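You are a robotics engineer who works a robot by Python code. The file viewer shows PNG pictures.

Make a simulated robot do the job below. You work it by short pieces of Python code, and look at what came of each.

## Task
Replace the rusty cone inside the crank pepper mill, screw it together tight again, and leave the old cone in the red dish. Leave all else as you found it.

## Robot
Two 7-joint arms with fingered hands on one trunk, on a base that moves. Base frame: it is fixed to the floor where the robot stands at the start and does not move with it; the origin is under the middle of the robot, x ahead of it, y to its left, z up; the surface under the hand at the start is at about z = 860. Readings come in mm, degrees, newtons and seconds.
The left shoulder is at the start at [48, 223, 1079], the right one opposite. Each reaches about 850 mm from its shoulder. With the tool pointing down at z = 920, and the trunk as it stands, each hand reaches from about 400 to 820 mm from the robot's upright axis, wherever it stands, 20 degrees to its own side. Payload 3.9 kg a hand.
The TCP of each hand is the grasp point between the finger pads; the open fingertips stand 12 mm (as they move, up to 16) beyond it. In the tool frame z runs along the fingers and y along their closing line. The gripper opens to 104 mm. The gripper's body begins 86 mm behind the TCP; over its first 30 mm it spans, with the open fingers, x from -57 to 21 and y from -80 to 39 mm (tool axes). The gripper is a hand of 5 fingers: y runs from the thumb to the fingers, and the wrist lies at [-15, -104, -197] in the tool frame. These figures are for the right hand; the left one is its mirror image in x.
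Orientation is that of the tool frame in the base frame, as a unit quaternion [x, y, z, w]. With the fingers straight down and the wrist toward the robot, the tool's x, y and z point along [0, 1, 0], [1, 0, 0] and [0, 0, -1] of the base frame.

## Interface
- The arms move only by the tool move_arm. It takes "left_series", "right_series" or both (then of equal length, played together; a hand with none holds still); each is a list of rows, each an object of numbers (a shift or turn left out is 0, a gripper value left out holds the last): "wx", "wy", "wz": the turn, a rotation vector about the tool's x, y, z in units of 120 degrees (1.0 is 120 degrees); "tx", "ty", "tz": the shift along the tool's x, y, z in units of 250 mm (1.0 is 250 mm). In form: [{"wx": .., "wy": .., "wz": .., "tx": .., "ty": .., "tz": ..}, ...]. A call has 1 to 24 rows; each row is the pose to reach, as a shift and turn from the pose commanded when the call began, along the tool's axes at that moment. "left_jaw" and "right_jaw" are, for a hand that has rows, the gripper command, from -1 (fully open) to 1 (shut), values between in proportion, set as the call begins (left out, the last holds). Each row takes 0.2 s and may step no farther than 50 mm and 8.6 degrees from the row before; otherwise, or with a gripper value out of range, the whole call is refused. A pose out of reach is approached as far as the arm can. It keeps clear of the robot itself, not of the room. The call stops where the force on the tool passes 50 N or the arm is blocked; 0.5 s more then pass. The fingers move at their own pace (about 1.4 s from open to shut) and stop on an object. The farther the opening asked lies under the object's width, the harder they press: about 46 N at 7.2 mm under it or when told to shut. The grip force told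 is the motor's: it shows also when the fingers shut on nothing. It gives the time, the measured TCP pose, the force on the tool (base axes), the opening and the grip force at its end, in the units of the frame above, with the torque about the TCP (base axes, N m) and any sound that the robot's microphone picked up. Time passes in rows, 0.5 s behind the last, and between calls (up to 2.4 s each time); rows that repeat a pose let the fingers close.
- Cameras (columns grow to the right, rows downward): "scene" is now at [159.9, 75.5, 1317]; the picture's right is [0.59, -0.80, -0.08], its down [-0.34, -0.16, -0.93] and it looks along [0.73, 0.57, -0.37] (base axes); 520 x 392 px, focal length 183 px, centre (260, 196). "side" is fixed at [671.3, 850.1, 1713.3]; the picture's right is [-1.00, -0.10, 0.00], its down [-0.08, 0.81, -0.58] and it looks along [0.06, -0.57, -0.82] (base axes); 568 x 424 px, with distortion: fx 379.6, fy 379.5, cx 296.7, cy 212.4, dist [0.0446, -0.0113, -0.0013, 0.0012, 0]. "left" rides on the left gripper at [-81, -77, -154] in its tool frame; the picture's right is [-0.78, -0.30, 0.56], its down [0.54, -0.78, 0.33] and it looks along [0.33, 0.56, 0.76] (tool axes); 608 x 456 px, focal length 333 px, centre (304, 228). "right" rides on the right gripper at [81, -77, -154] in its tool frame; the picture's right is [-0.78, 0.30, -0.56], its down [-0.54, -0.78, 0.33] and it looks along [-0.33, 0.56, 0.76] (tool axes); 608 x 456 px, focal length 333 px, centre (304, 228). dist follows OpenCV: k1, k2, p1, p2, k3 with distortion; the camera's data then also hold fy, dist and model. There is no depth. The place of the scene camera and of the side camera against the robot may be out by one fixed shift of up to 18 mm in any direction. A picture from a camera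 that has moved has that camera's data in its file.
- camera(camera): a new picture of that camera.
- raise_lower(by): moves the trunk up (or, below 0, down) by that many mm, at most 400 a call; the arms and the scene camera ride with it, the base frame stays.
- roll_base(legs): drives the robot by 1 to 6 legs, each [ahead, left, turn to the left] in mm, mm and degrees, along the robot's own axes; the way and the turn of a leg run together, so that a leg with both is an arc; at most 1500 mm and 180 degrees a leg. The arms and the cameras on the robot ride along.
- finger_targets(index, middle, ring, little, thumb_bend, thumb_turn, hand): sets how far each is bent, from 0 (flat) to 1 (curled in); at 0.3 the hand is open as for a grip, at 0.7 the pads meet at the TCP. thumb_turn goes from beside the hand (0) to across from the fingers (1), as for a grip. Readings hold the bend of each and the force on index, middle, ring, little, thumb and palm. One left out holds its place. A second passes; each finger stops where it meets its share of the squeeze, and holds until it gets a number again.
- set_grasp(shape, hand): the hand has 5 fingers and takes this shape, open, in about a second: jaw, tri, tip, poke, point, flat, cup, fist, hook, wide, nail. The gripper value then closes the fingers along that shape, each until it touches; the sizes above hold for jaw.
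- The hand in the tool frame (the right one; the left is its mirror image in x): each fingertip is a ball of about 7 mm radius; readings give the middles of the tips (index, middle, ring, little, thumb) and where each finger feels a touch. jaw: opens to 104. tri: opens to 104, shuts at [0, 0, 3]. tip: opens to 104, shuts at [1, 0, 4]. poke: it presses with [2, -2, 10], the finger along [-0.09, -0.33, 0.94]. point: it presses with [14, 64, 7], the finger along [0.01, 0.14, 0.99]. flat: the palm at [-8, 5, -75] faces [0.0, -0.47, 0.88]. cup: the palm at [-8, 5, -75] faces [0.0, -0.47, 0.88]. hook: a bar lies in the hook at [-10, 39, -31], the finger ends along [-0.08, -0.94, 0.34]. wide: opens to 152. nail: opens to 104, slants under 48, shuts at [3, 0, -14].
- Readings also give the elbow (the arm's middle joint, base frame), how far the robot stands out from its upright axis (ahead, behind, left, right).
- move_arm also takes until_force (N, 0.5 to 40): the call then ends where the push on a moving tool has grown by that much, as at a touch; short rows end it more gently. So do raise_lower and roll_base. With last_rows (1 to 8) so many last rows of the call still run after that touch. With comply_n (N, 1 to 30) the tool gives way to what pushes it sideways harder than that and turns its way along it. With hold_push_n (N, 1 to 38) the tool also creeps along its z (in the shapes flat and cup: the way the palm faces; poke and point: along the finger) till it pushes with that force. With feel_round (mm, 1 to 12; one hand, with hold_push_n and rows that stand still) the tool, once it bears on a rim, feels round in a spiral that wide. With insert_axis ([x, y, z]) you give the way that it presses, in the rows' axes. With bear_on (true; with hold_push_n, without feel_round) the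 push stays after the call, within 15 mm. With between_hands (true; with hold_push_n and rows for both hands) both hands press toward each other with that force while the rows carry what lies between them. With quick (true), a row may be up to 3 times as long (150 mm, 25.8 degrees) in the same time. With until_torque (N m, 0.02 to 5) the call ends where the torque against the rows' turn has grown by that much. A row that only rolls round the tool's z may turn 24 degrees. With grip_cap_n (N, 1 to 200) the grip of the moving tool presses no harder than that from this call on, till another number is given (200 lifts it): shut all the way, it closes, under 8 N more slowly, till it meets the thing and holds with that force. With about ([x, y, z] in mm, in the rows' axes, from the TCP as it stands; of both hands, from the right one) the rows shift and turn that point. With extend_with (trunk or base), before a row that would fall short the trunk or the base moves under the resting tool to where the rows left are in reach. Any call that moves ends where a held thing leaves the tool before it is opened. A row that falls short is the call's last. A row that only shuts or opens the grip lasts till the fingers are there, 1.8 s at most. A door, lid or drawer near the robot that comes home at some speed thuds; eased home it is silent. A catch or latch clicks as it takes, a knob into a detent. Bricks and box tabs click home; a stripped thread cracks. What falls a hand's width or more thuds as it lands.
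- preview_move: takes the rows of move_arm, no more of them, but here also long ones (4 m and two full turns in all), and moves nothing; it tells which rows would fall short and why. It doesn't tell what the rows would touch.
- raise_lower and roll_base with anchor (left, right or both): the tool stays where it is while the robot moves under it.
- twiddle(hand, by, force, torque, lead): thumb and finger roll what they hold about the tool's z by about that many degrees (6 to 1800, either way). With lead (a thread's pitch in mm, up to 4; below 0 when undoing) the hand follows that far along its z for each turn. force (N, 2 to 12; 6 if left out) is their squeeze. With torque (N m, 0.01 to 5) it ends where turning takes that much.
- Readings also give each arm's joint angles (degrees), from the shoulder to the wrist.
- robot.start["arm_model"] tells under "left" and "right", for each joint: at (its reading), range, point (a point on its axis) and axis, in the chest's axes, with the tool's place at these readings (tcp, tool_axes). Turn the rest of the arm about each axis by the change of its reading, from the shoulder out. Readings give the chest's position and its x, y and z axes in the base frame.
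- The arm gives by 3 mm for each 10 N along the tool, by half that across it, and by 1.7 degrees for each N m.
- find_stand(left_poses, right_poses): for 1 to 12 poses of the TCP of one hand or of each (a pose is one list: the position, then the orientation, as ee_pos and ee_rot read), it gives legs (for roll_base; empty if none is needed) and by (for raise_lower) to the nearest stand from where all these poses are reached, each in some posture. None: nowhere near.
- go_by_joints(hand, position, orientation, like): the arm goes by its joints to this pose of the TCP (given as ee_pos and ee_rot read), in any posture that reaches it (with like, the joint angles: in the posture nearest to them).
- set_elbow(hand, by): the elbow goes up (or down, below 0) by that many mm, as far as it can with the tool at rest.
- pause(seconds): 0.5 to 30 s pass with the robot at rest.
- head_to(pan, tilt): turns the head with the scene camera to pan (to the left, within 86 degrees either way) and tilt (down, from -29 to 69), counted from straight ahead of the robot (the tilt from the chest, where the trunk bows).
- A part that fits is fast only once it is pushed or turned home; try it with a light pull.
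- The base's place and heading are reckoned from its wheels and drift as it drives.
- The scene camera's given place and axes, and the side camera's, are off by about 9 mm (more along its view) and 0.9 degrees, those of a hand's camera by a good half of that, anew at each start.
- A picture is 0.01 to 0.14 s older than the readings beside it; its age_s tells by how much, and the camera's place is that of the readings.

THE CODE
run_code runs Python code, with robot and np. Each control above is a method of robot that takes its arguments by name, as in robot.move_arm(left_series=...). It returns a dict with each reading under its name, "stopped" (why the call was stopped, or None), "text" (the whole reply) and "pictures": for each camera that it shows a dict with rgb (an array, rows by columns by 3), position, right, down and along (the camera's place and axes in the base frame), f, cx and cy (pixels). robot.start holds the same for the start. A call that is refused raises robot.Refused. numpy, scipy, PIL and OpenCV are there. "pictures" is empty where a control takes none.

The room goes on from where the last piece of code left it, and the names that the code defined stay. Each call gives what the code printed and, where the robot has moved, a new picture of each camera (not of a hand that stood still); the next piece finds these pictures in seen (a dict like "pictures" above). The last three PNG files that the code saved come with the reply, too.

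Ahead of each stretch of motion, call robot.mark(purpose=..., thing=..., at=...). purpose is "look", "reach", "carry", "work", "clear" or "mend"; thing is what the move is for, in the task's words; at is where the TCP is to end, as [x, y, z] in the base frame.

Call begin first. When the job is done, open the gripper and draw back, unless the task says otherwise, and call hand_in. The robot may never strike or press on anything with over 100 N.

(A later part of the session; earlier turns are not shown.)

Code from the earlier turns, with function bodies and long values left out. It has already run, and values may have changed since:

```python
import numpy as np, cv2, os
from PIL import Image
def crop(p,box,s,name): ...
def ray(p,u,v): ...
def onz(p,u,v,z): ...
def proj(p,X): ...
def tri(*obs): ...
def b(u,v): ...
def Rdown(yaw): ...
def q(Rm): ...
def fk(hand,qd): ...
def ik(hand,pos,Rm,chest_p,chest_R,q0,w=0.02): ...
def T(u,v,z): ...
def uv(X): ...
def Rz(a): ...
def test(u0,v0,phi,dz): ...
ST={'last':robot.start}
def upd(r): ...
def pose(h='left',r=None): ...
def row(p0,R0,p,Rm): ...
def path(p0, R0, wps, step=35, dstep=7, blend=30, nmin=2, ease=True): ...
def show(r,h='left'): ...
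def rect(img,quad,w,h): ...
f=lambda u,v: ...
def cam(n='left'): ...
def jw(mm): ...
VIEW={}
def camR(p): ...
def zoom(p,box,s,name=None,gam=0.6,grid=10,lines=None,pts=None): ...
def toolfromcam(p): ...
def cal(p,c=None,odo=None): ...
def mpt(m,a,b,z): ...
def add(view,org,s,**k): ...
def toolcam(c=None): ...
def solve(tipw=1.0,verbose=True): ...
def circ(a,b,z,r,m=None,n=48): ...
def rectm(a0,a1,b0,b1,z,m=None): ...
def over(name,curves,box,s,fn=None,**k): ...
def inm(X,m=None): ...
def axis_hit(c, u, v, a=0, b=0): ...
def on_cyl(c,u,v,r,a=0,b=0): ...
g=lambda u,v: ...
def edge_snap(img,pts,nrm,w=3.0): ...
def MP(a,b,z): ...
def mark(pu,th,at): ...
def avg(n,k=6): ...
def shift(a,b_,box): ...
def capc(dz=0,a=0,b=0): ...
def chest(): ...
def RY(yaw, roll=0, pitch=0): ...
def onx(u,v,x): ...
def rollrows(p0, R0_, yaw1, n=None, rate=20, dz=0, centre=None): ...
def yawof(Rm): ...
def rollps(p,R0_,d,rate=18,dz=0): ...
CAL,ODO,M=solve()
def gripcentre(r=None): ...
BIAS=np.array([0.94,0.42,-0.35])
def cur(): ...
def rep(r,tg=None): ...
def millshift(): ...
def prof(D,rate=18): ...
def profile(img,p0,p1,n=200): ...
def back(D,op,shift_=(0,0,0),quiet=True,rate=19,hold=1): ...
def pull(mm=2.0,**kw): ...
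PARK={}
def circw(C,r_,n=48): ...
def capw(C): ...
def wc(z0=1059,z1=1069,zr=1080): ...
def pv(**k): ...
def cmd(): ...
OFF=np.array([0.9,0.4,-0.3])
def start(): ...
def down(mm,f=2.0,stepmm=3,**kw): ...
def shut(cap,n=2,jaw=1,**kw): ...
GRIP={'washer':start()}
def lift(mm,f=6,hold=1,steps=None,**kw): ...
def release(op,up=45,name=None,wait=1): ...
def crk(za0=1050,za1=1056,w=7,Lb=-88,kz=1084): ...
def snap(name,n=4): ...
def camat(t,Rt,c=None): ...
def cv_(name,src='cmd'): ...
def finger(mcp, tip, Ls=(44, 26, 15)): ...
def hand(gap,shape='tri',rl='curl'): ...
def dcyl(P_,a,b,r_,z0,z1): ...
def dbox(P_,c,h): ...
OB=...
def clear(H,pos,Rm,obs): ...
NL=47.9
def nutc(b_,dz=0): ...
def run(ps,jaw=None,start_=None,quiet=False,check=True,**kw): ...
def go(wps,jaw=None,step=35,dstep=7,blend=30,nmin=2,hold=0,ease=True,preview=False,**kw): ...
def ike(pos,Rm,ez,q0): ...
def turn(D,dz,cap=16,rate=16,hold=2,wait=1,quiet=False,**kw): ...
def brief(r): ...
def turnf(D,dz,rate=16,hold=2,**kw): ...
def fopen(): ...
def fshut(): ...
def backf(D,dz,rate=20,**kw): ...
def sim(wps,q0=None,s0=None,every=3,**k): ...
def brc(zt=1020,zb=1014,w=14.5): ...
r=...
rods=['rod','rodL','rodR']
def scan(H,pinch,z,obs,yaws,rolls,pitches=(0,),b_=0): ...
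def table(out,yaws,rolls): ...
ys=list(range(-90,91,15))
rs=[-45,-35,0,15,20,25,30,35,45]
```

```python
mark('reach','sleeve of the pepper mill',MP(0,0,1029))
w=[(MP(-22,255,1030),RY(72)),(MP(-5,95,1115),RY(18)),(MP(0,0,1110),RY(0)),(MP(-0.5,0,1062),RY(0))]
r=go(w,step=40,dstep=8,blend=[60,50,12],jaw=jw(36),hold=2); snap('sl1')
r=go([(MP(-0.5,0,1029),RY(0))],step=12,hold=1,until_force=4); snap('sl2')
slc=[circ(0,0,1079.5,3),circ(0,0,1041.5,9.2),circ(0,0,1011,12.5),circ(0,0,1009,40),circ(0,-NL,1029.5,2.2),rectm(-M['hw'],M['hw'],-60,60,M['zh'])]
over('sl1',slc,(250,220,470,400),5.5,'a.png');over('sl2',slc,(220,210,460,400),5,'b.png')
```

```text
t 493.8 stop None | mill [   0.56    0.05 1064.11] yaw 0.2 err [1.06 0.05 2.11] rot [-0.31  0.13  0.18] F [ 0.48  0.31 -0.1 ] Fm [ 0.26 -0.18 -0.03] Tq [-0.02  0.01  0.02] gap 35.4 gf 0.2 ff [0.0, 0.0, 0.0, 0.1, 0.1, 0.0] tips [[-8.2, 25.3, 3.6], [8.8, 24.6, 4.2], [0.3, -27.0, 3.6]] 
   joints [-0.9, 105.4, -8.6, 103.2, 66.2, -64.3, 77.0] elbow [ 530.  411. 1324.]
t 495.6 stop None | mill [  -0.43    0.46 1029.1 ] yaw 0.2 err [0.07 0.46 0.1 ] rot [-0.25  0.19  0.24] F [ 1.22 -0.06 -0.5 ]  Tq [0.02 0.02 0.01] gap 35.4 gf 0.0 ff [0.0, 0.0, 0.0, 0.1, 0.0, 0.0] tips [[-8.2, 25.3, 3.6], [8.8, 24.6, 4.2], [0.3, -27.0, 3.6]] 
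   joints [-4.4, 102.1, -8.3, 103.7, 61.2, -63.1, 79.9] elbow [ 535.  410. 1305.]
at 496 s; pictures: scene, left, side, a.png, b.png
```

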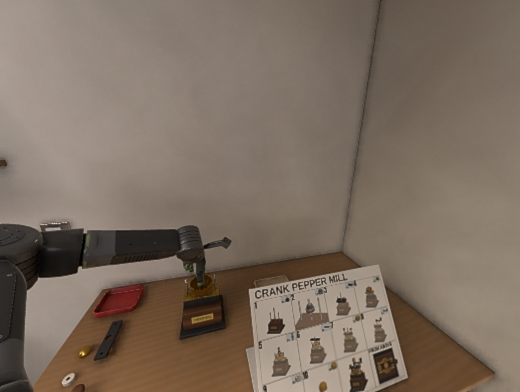

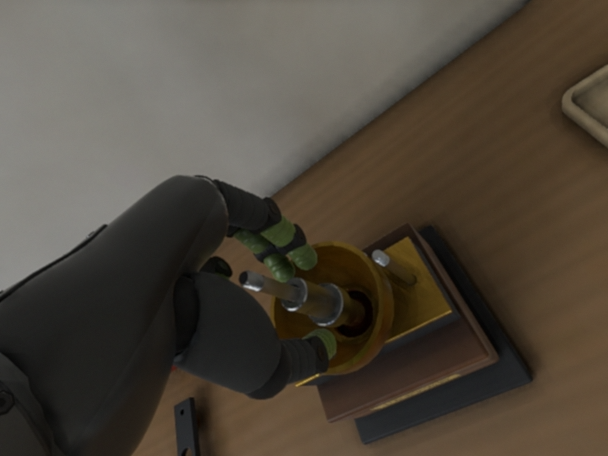

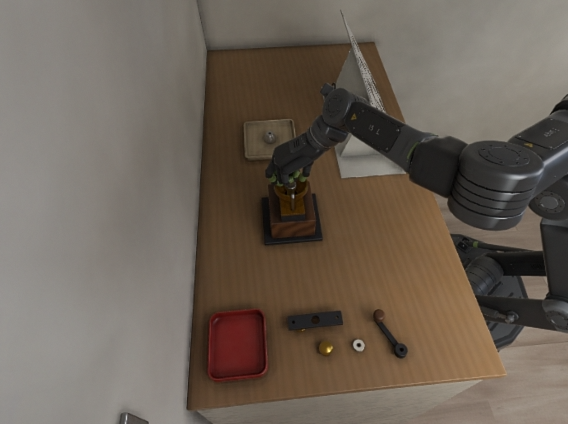

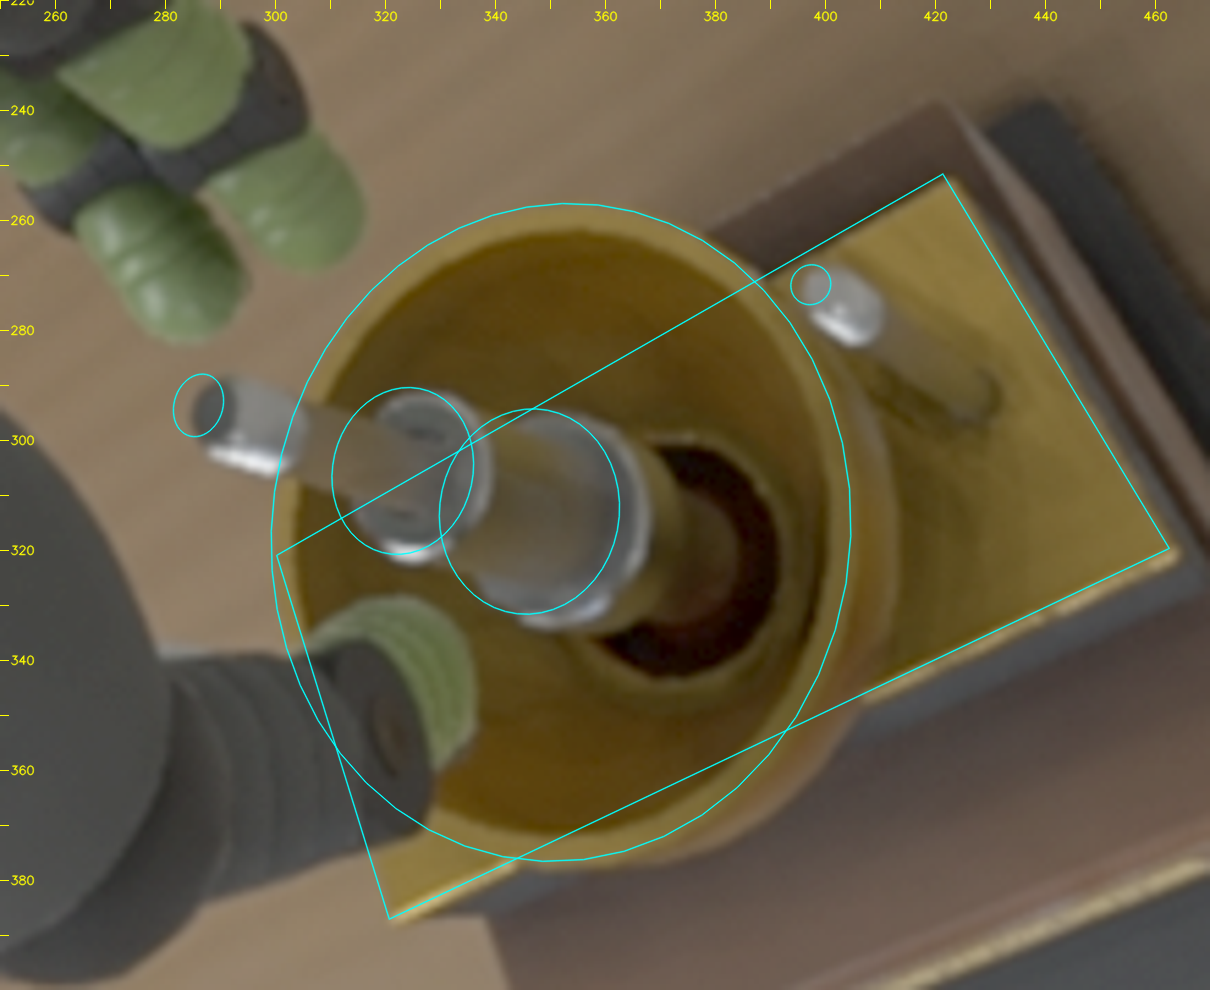

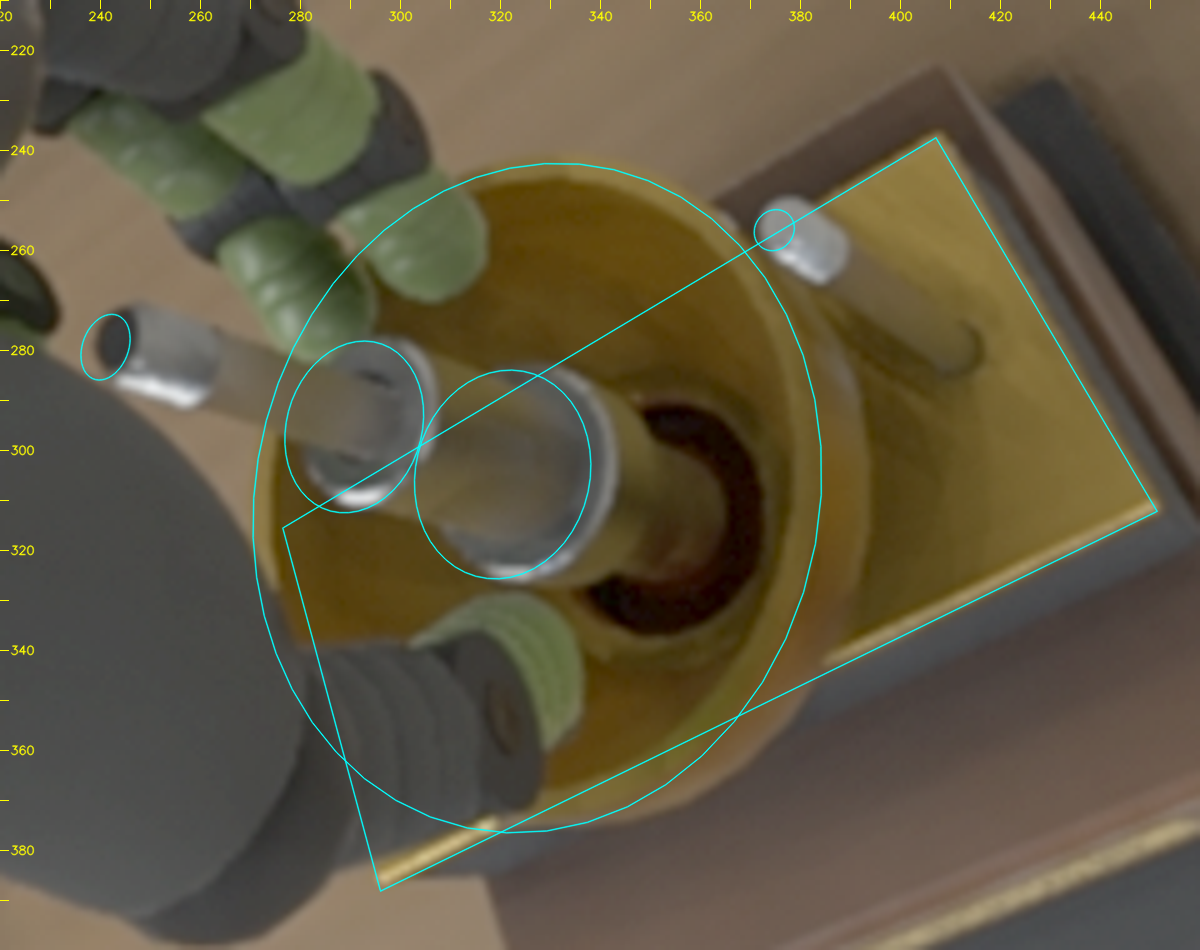

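```python
mark('carry','sleeve of the pepper mill',MP(0,0,1160))
r=shut(16,6); snap('sl3'); GRIP['sleeve']=start()
r=lift(130,f=7,steps=[2,6]+list(np.linspace(12,130,16)),hold=2); snap('sl4')
Image.fromarray(np.hstack([zoom(VIEW['sl3'],(240,230,440,390),3.5),zoom(VIEW['sl4'],(240,230,440,390),3.5)])).save('c.png')
```

```text
t 498.1 stop None | mill [  -0.35    0.3  1029.3 ] yaw 0.2 F [-0.22 -0.06 -0.6 ] Fm [ 0.11 -0.06  0.15] Tq [-0.04  0.03  0.02] gap 9.8 gf 11.5 ff [6.4, 4.1, 0.0, 0.0, 10.1, 0.0] tips [[-9.3, 11.2, 4.2], [9.4, 11.3, 3.6], [0.0, -13.1, 2.6]] [[-5.6, 7.4, 4.1], [5.9, 6.7, 3.7], None, None, [0.6, -8.3, 2.6]]
t 504.3 stop None | mill [  -1.17   -0.71 1160.36] yaw 0.2 err [-0.56 -0.83  1.66] rot [-0.22  0.17  0.22] F [ 0.13  0.59 -0.9 ] Fm [-0.08 -0.   -1.24] Tq [ 0.02 -0.   -0.01] gap 7.8 gf 16.6 ff [9.3, 6.5, 0.1, 0.0, 14.2, 0.0] tips [[-9.8, 9.9, 3.4], [7.7, 11.5, 3.0], [0.0, -13.1, 2.6]] [[-7.3, 6.4, 4.0], [4.4, 7.4, 3.8], None, None, [0.1, -8.7, 3.5]]
   joints [3.1, 112.7, -2.5, 99.8, 78.4, -70.5, 68.8] elbow [ 516.  407. 1371.]
at 504 s; pictures: scene, left, side, c.png
```

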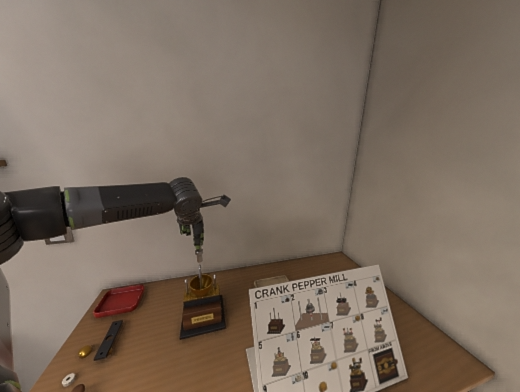

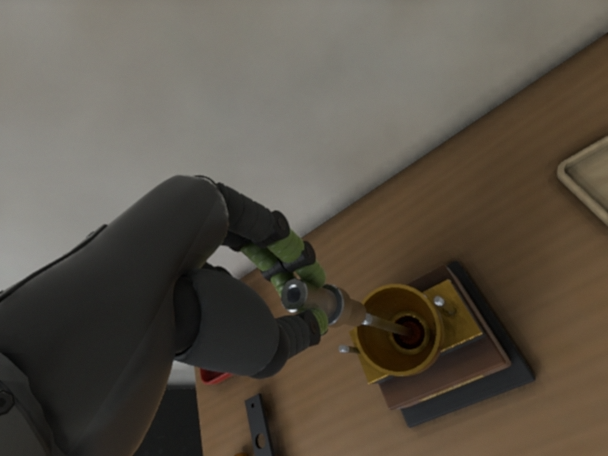

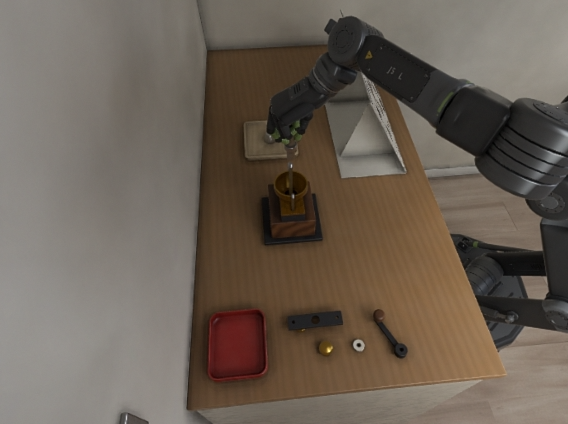

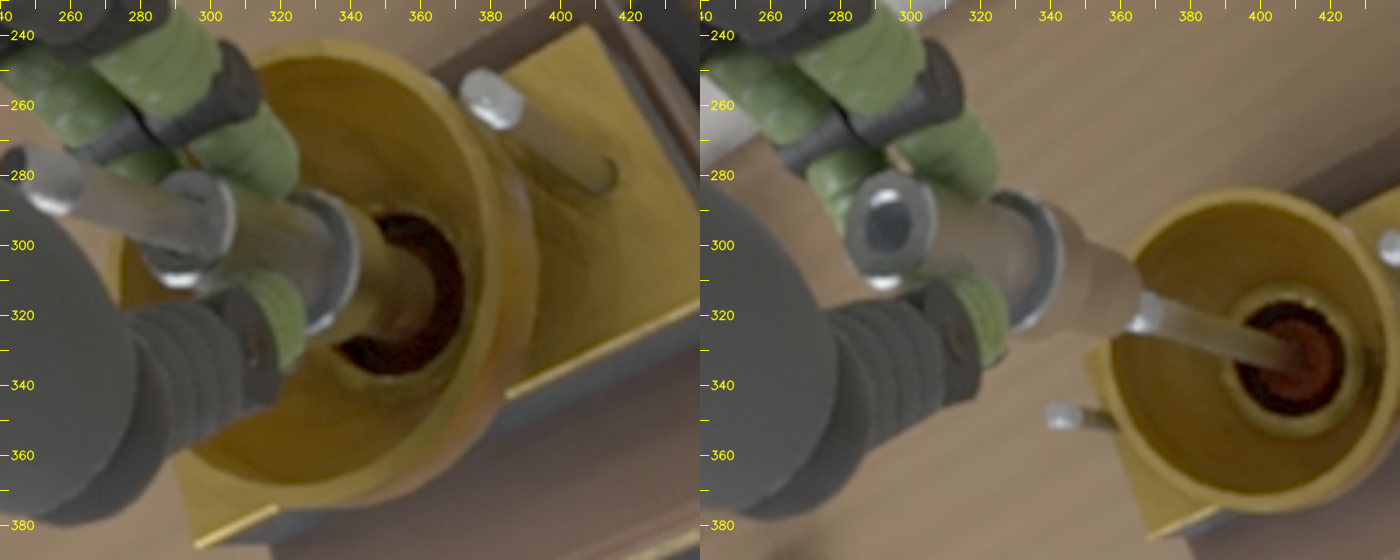

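```python
import inspect
print(list(VIEW.keys()))
for k,v in PARK.items(): print('PARK',k,inm(v[0]).round(1),round(yawof(v[1]),1))
for k,v in GRIP.items(): print('GRIP',k,inm(v[0]).round(1),round(yawof(v[1]),1))
print(OFF,BIAS,CAL)
```

```text
['L2', 'cap1', 'L0', 'L1', 'cap2', 'cap3', 'cap4', 'cap5', 'cap6', 'cap7', 'cap8', 'cap9', 'capb0', 'capb1', 'capc0', 'capd0', 'capd1', 'capd2', 'capd3', 'cape0', 'cape1', 'cap_free', 'cap_up', 'cap_pre', 'cap_down', 'cap_parked', 'wash1', 'wash2', 'wash3', 'wash4', 'wash_down', 'wash_parked', 'crank1', 'crank2', 'crank3', 'crank_down', 'crank_parked', 'nutL1', 'nutL2', 'nutL3', 'nutL4', 'nL0', 'nL4', 'nLb0', 'nLb4', 'nLb8', 'nLc', 'nutL_free', 'nutL_up', 'nutL_down', 'nutL_parked', 'nutR1', 'nutR2', 'nutR3', 'nutR4', 'nR0', 'nR4', 'nRb', 'nutR_free', 'nutR_p', 'nutR_up', 'nutR_down', 'nutR_parked', 'br1', 'br2', 'br3', 'br4', 'br5', 'br6', 'br7', 'br8', 'br_down', 'br_parked', 'sl1', 'sl2', 'sl3', 'sl4']
PARK cap [-39.3 345.3 872.5] 35.0
PARK washer [-112.   345.1  871.7] 25.0
PARK crank [-194.9  365.1  873.4] 25.0
PARK nutL [ 10.2 292.  875.7] 28.0
PARK nutR [-60.  282.9 874.7] 28.0
PARK bridge [-25.  286.4 879.7] 90.0
GRIP washer [   0.3   -0.1 1068.7] -0.0
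GRIP crank [   0.2   -0.2 1055.5] 0.0
GRIP nutL [  -0.    48.  1040.7] 48.0
GRIP nutR [   0.   -48.  1041.7] 40.0
GRIP bridge [   0.3    0.  1017.7] -0.0
GRIP sleeve [  -0.6    0.1 1028.7] -0.0
[ 0.9  0.4 -0.3] [ 0.94  0.42 -0.35] [-3.13  2.65 -3.   -0.37 -0.19  0.17]
at 504 s; pictures: none, as the robot has not moved
```

```python
s_=avg('side',4); zoom(s_,(100,120,420,360),3.5,'a.png')
c_=avg('scene',4); zoom(c_,(0,0,520,392),2,'b.png')
l_=avg('left',4); zoom(l_,(0,0,608,456),2,'c.png')
print(ST['last']['text'])
```

```text
time: 504.3
left_ee_pos: [742.0, 292.4, 1160.3]
left_ee_rot: [0.626, 0.78, -0.003, 0.0]
left_ft_force: [0.0, 0.6, -0.9]
left_mean force: [-0.08, -0.02, -1.24]
left_wrist_torque: [0.02, 0.0, -0.01]
left_finger_gap: 7.8
left_grasp_force: 16.6
left_shape: tri
left_bend: [0.68, 0.68, 1.0, 1.0, 0.66, 1.0]
left_finger forces: [9.3, 6.5, 0.1, 0.0, 14.2, 0.0]
left_fingertips: [[-9.8, 9.9, 3.4], [7.7, 11.5, 3.0], [25.0, -3.9, -66.1], [37.5, -6.0, -70.9], [0.0, -13.1, 2.6]]
left_touch: [[-7.3, 6.4, 4.0], [4.4, 7.4, 3.8], -, -, [0.1, -8.7, 3.5]]
left_joint angles: [3.1, 112.7, -2.5, 99.8, 78.4, -70.5, 68.8]
left_elbow: [425.0, 500.5, 1371.0]
right_ee_pos: [240.9, -360.2, 1259.5]
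right_ee_rot: [0.911, 0.413, -0.003, -0.001]
right_ft_force: [-0.3, -0.3, -0.4]
right_mean force: [-0.04, -0.18, 0.37]
right_wrist_torque: [0.01, -0.03, 0.02]
right_finger_gap: 103.6
right_grasp_force: 0.0
right_shape: jaw
right_bend: [0.3, 0.3, 0.3, 0.3, 0.3, 0.97]
right_finger forces: [0.0, 0.1, 0.0, 0.0, 0.0, 0.1]
right_fingertips: [[5.6, 57.8, 3.2], [-10.9, 59.2, 4.5], [-28.8, 59.6, 0.6], [-43.3, 57.5, -18.7], [-0.8, -58.5, 2.1]]
right_joint angles: [106.8, 54.5, -69.4, 107.9, -100.1, 97.2, -129.4]
right_elbow: [-99.6, -374.0, 1307.2]
left joints allow a turn about the tool's z of: [120.0, -120.0]
trunk travel left (down, up): [-355.0, 36.0]
robot x, y, heading: [59.9, 126.4, -41.3]
stands out: [532.0, 331.0, 633.0, 552.0]
chest position: [39.0, 142.3, 1241.5]
chest axes: [[0.7524, -0.6586, -0.0062], [0.6586, 0.7525, -0.001], [0.0054, -0.0033, 1.0]]
head pan, tilt: [36.5, 15.5]
at 504 s; pictures: a.png, b.png, c.png
```

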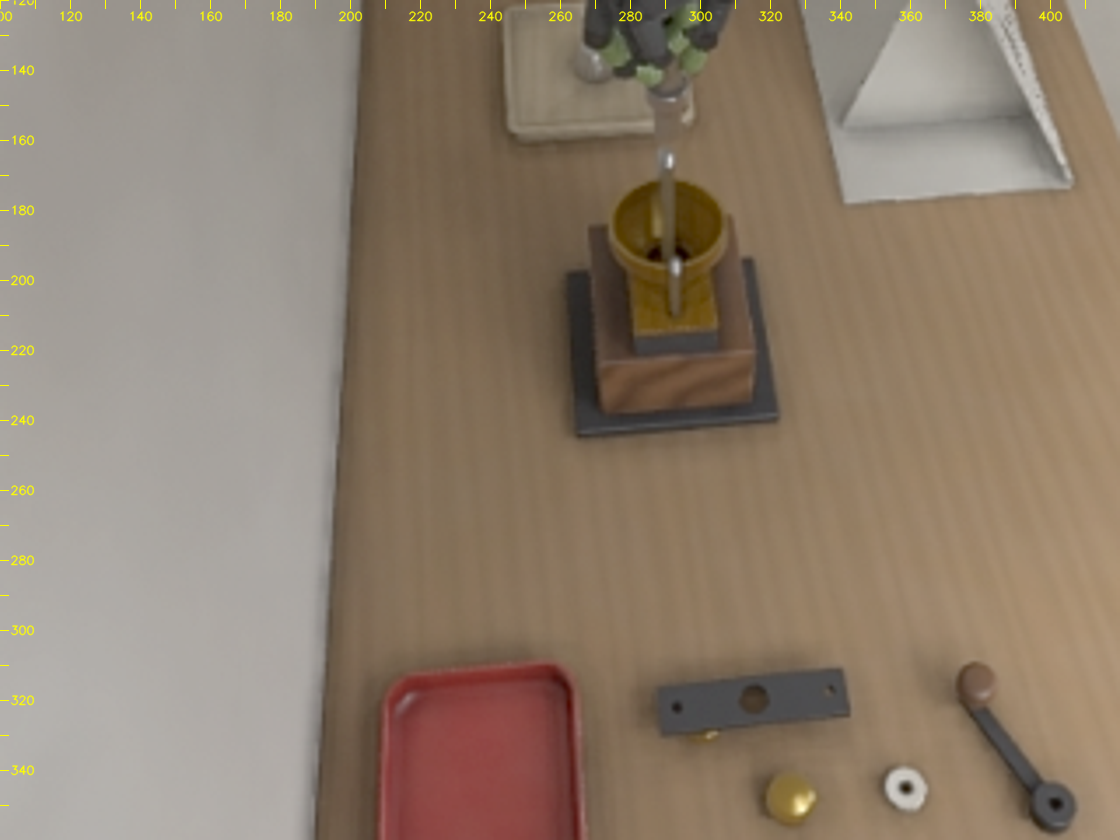

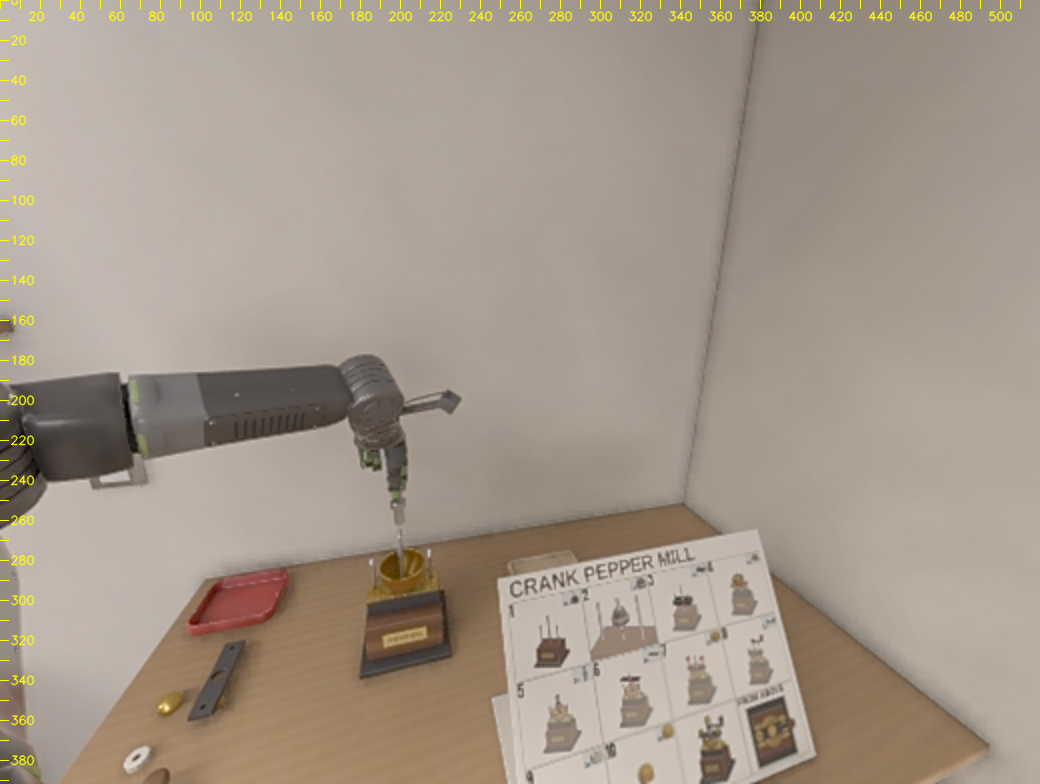

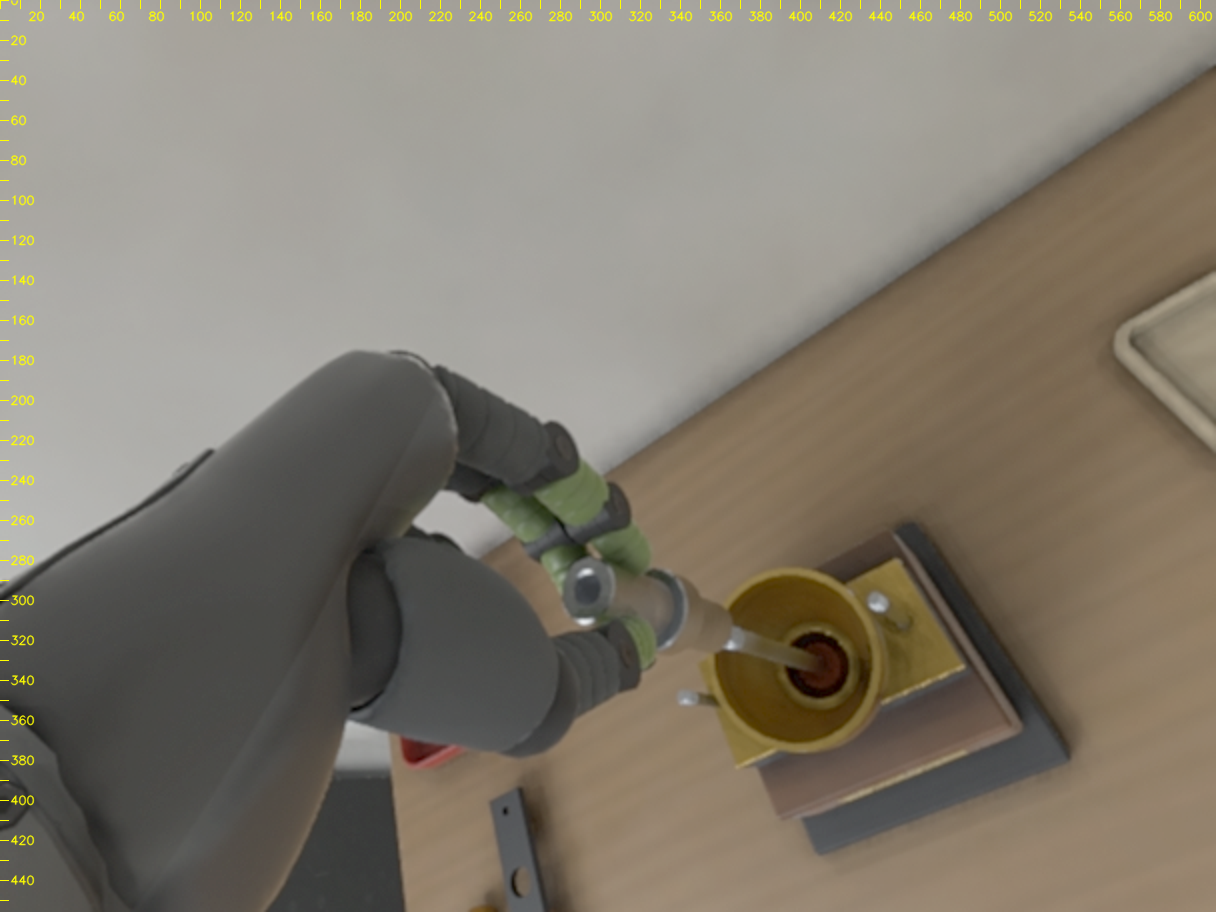

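```python
snap('sl5',6)
p,Rm=start(); print(inm(p))
dz=p[2]-1028.7
cv=[circ(0,0,1041.5+dz,9.2),circ(0,0,1011+dz,12.5),circ(0,0,966+dz,9.2),circ(0,0,1079.5,4)]
over('sl5',cv,(260,250,420,370),7,'a.png'); over('sl5',[],(260,250,420,370),7,'b.png')
wps=[(MP(40,60,1150),RY(0)),(MP(150,150,1040),RY(0)),(MP(150,150,940),RY(0))]
sim(wps); go(wps,preview=True)
```

```text
[  -0.67    0.08 1158.7 ]
   [   8.   12. 1157.] [  5. 111.  -5.  98.  78. -70.  66.] 0.0 [ 514.  413. 1362.]
   [  64.   80. 1126.] [ 14. 107. -19.  87.  78. -62.  53.] 0.0 [ 513.  429. 1335.]
   [ 126.  130. 1064.] [  9.  95. -12.  69.  74. -58.  38.] 0.0 [ 535.  421. 1268.]
   [150. 150. 975.] [ 17.  80. -14.  57.  64. -54.  29.] 0.0 [ 543.  402. 1190.]
   [150. 150. 940.] [ 16.  77. -15.  55.  62. -50.  29.] 0.0 [ 543.  396. 1172.]
12 every row is in reach
at 504 s; pictures: scene, side, a.png, b.png
```

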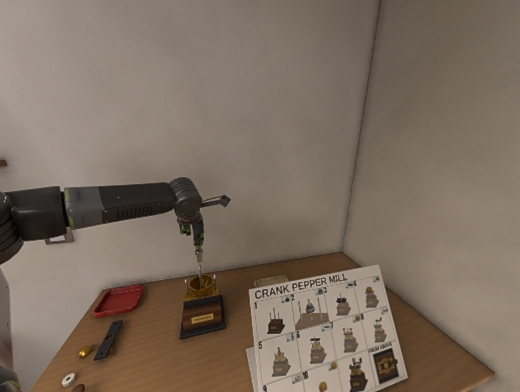

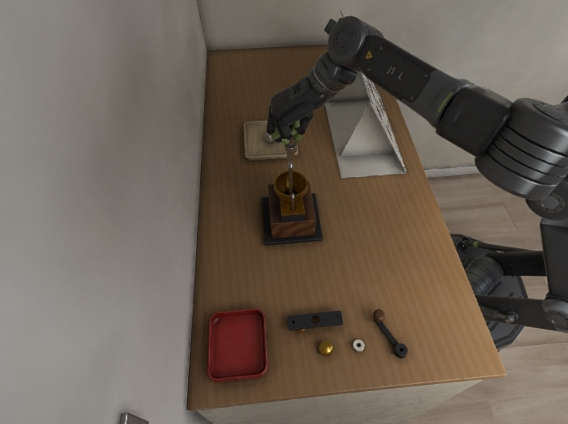

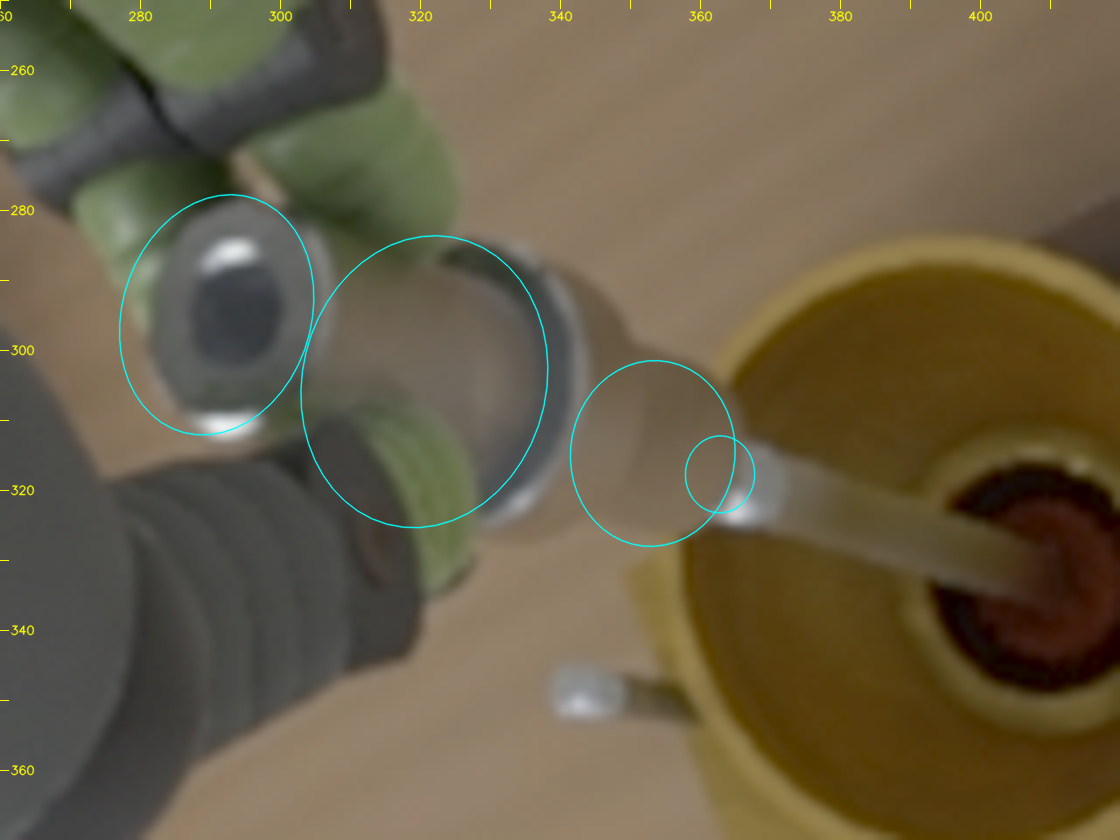

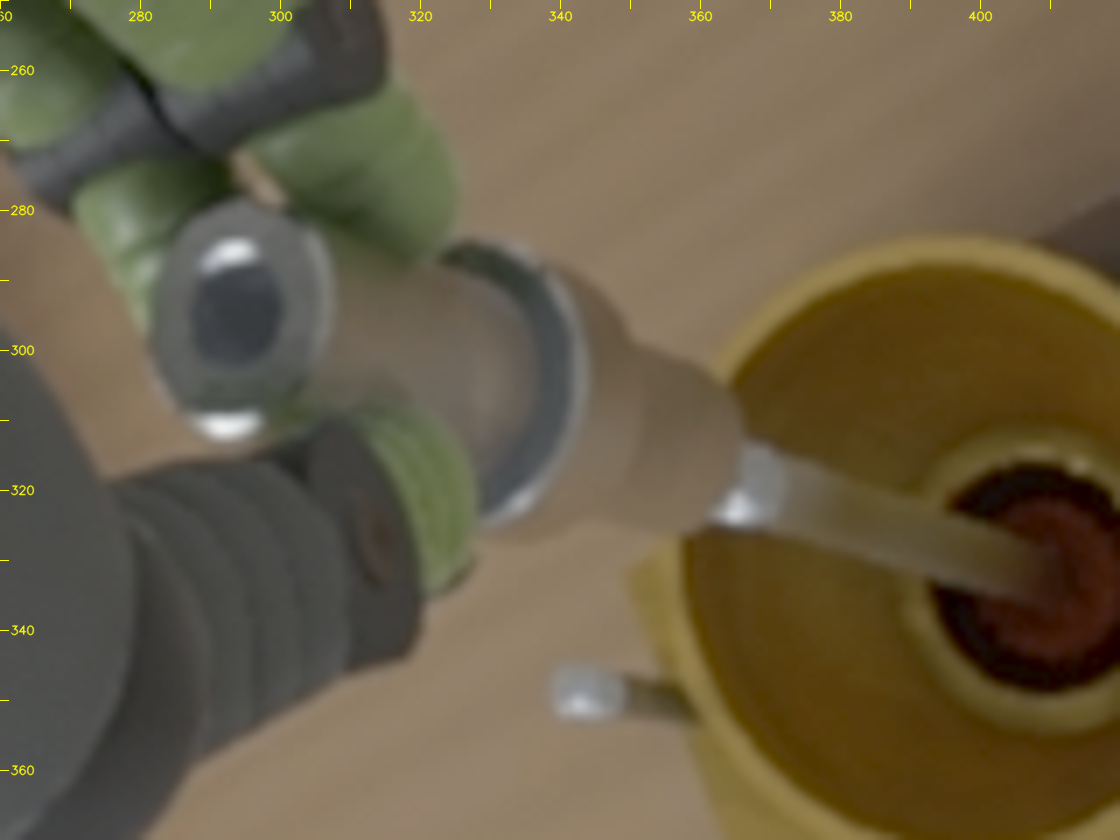

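```python
mark('carry','sleeve of the pepper mill',MP(150,150,924))
r=go([(MP(40,60,1150),RY(0)),(MP(150,150,1040),RY(0)),(MP(150,150,935),RY(0))],hold=1)
r=down(18,f=1.5,stepmm=2)
snap('sl_down'); over('sl_down',[circ(150,150,861,9.2)],(230,200,450,400),5,'a.png')
```

```text
t 507.4 stop None | mill [146.74 147.42 932.37] yaw 0.2 err [-3.26 -2.58 -2.63] rot [0.11 0.07 0.18] F [-0.63 -0.07 -1.2 ]  Tq [-0.01  0.02  0.04] gap 7.8 gf 15.6 ff [9.7, 5.1, 0.1, 0.0, 13.8, 0.0] tips [[-9.8, 9.9, 3.4], [9.0, 9.7, 2.3], [-0.6, -13.9, 3.3]] [[-7.1, 7.3, 3.8], [5.7, 5.7, 4.2], None, None, [-0.9, -8.1, 3.3]]
   joints [12.2, 76.7, -11.1, 57.0, 59.9, -50.8, 31.3] elbow [ 540.  399. 1166.]
t 509.4 stop stopped in row 7 (left hand): the force on the tool changed by as much as was asked; the commanded pose now lies on the row's line, as far along as the tool got | mill [149.67 149.3  923.16] yaw 0.2 err [-0.44 -0.6   6.46] rot [0.16 0.08 0.22] F [-0.8   0.07  0.3 ]  Tq [-0.02  0.01 -0.03] gap 8.5 gf 16.4 ff [11.3, 6.8, 0.0, 0.0, 15.0, 0.0] tips [[-7.2, 10.9, 4.4], [8.1, 10.0, 4.0], [0.1, -13.5, 3.0]] [[-6.1, 7.4, 3.6], [6.1, 6.5, 4.2], None, None, [0.9, -7.8, 3.0]]
   > stopped in row 7 (left hand): the force on the tool changed by as much as was asked; the commanded pose now lies on the row's line, as far along as the tool got
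   joints [14.3, 74.9, -11.6, 54.5, 59.1, -50.2, 29.2] elbow [ 541.  396. 1161.]
at 509 s; pictures: scene, left, side, a.png
```

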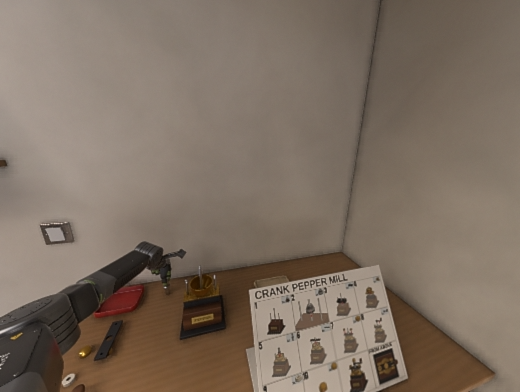

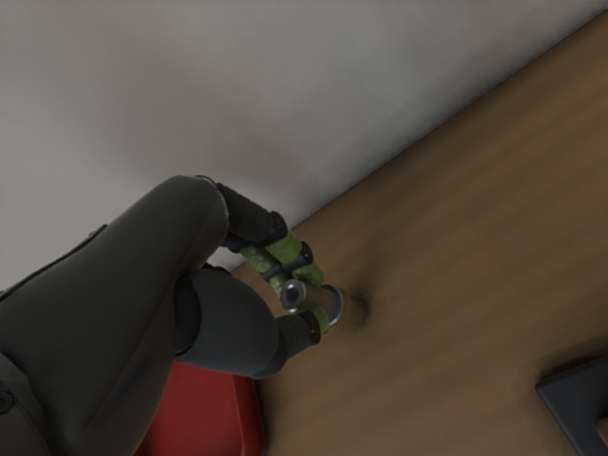

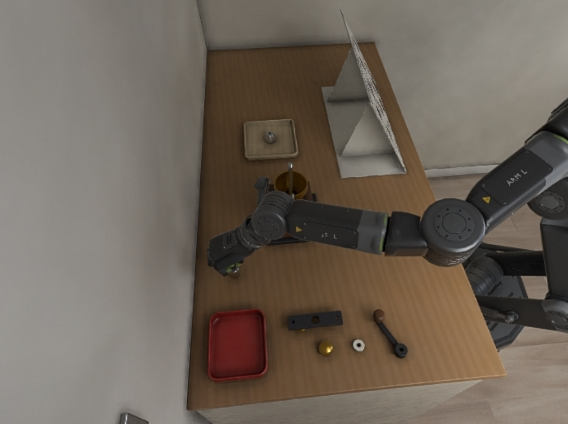

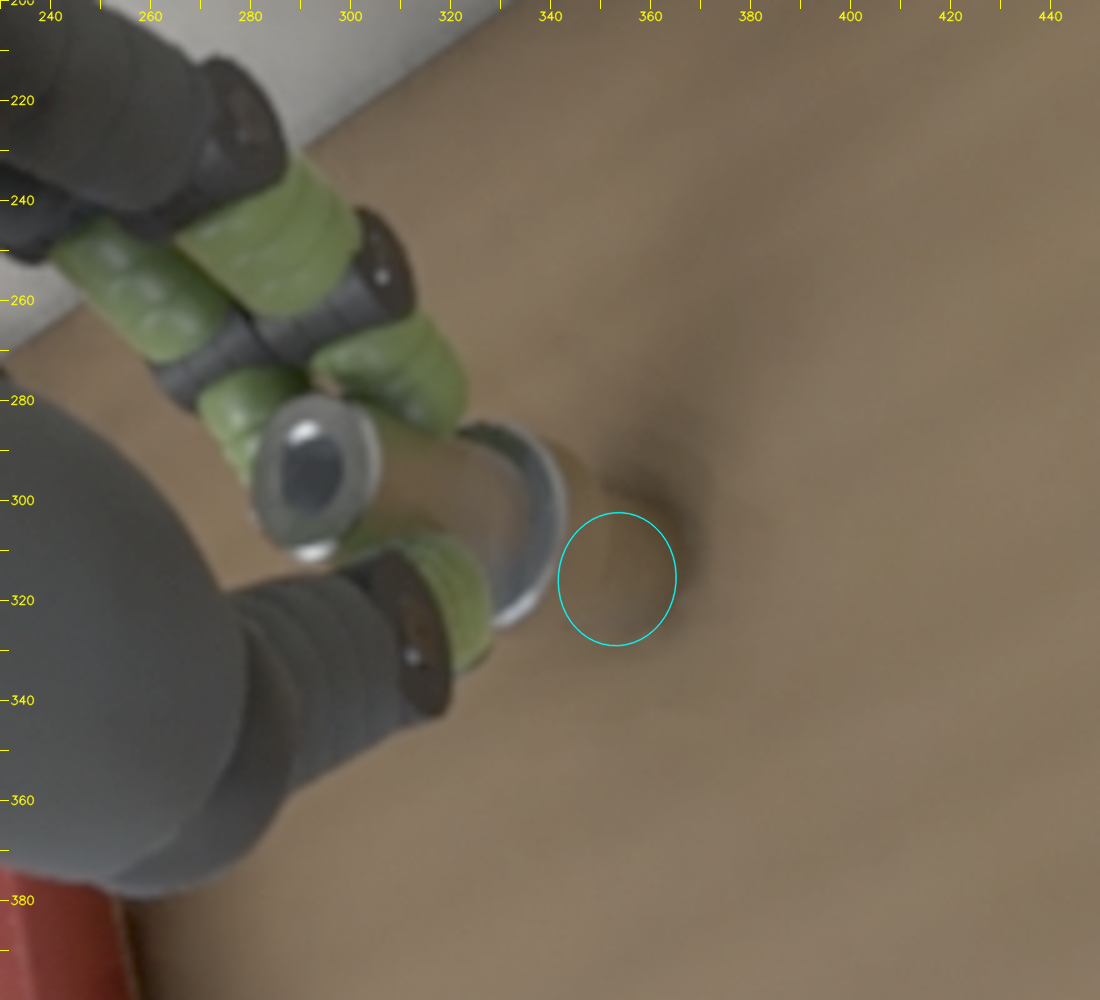

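```python
PARK['sleeve']=start(); print(inm(PARK['sleeve'][0]))
mark('clear','sleeve of the pepper mill',PARK['sleeve'][0]+[0,0,55])
r=release(44,up=55,name='sl_parked',wait=3)
over('sl_parked',[circ(150,150,861,9.2),circ(150,150,936,9.2)],(230,200,450,400),5,'a.png')
```

```text
[150.06 149.91 923.7 ]
t 512.4 stop None | mill [149.13 150.13 978.59] yaw 0.1 err [-0.93  0.21 -0.11] rot [ 0.09 -0.08  0.15] F [-0.88  0.19 -0.4 ]  Tq [-0.02  0.   -0.02] gap 43.3 gf 0.0 ff [0.1, 0.1, 0.0, 0.0, 0.1, 0.1] tips [[-8.0, 28.6, 4.0], [9.4, 29.6, 4.4], [0.5, -29.7, 3.6]] 
   joints [12.4, 80.7, -9.0, 59.0, 62.7, -54.9, 30.3] elbow [ 543.  408. 1191.]
at 512 s; pictures: scene, left, side, a.png
```

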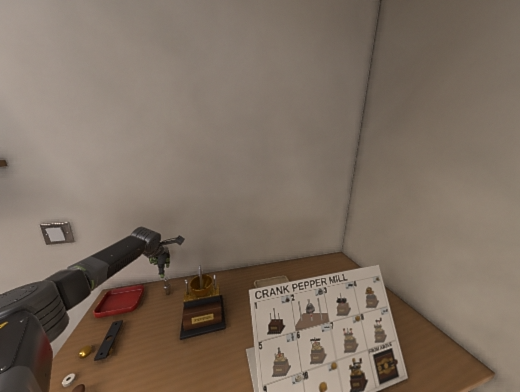

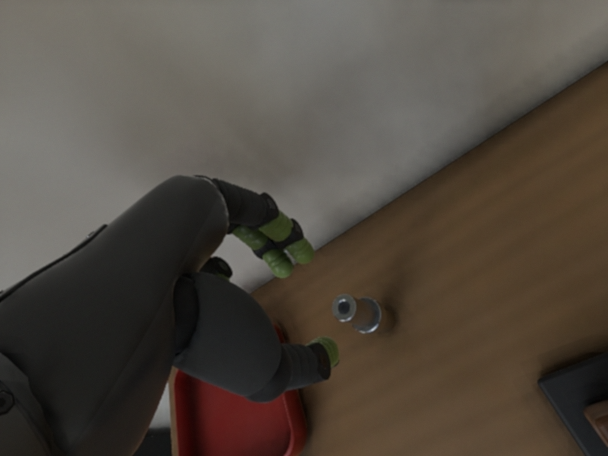

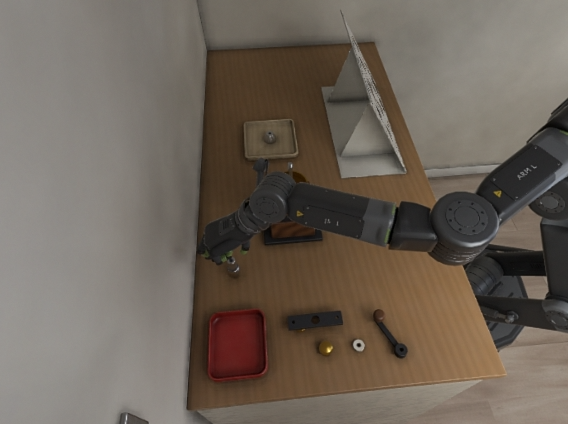

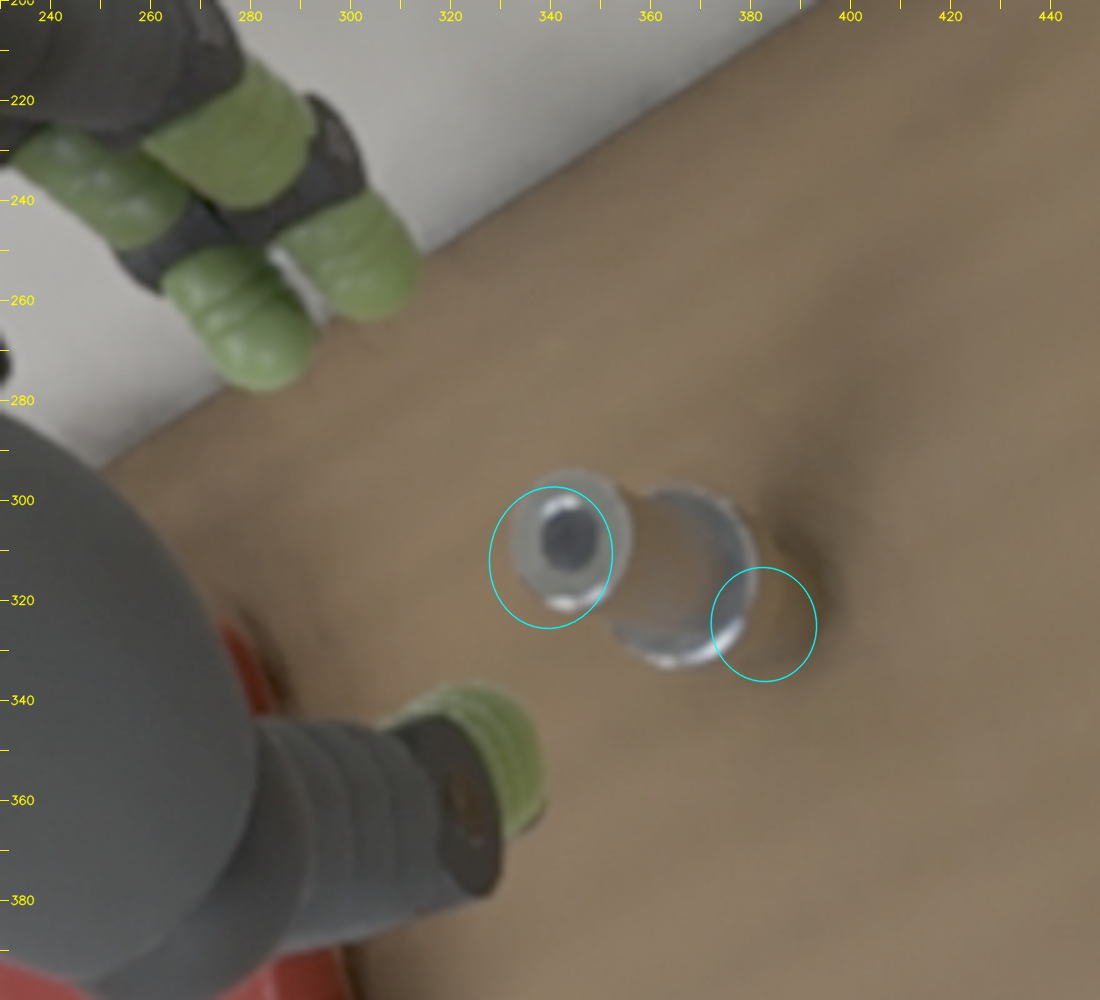

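```python
yaws=[-60,-45,-30,-15,0,15,30,45]; rolls=[0,10,15,20,25,30,35]
for g in (92,78):
    H=hand(g)
    out=scan(H,(0,0,4),1000,['rod','rodL','rodR','plate'],yaws,rolls); table(out,yaws,rolls)
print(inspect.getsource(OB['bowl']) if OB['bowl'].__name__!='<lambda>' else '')
over('sl5',[circ(0,0,1009,40),circ(0,0,1009,36.5),circ(0,0,1000,38.5),rectm(-28,28,-60,60,969.6),circ(0,47.9,1029.5,3),circ(0,-47.9,1029.5,3)],(320,250,520,420),5.5,'a.png')
over('L2',[circ(0,0,1009,40),circ(0,0,1000,38.5),circ(0,0,990,35)],(0,0,608,456),2,'b.png')
```

```text
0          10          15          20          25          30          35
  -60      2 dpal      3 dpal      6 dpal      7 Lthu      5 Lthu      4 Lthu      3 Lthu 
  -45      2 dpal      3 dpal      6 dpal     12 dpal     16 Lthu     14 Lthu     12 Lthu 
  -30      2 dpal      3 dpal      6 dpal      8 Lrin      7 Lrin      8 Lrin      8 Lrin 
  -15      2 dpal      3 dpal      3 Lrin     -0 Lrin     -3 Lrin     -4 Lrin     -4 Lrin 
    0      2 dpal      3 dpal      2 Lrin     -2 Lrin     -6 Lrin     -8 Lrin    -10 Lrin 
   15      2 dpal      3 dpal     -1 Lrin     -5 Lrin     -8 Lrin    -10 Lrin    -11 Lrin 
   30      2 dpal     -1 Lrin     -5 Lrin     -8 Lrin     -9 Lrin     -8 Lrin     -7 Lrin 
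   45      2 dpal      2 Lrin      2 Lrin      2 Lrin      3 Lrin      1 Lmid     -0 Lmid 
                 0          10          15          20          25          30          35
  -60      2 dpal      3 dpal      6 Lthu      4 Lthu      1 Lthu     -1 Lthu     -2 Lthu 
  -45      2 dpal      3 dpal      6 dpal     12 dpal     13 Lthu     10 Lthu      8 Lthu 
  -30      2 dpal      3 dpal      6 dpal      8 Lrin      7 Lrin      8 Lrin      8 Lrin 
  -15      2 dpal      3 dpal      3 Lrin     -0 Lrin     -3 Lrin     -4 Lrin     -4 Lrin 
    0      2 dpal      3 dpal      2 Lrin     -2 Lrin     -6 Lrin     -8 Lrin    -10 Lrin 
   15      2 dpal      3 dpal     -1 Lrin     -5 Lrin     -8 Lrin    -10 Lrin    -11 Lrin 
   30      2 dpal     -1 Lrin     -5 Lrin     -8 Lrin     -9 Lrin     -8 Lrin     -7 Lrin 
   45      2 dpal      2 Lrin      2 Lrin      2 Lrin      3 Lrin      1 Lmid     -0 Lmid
at 512 s; pictures: a.png, b.png
```

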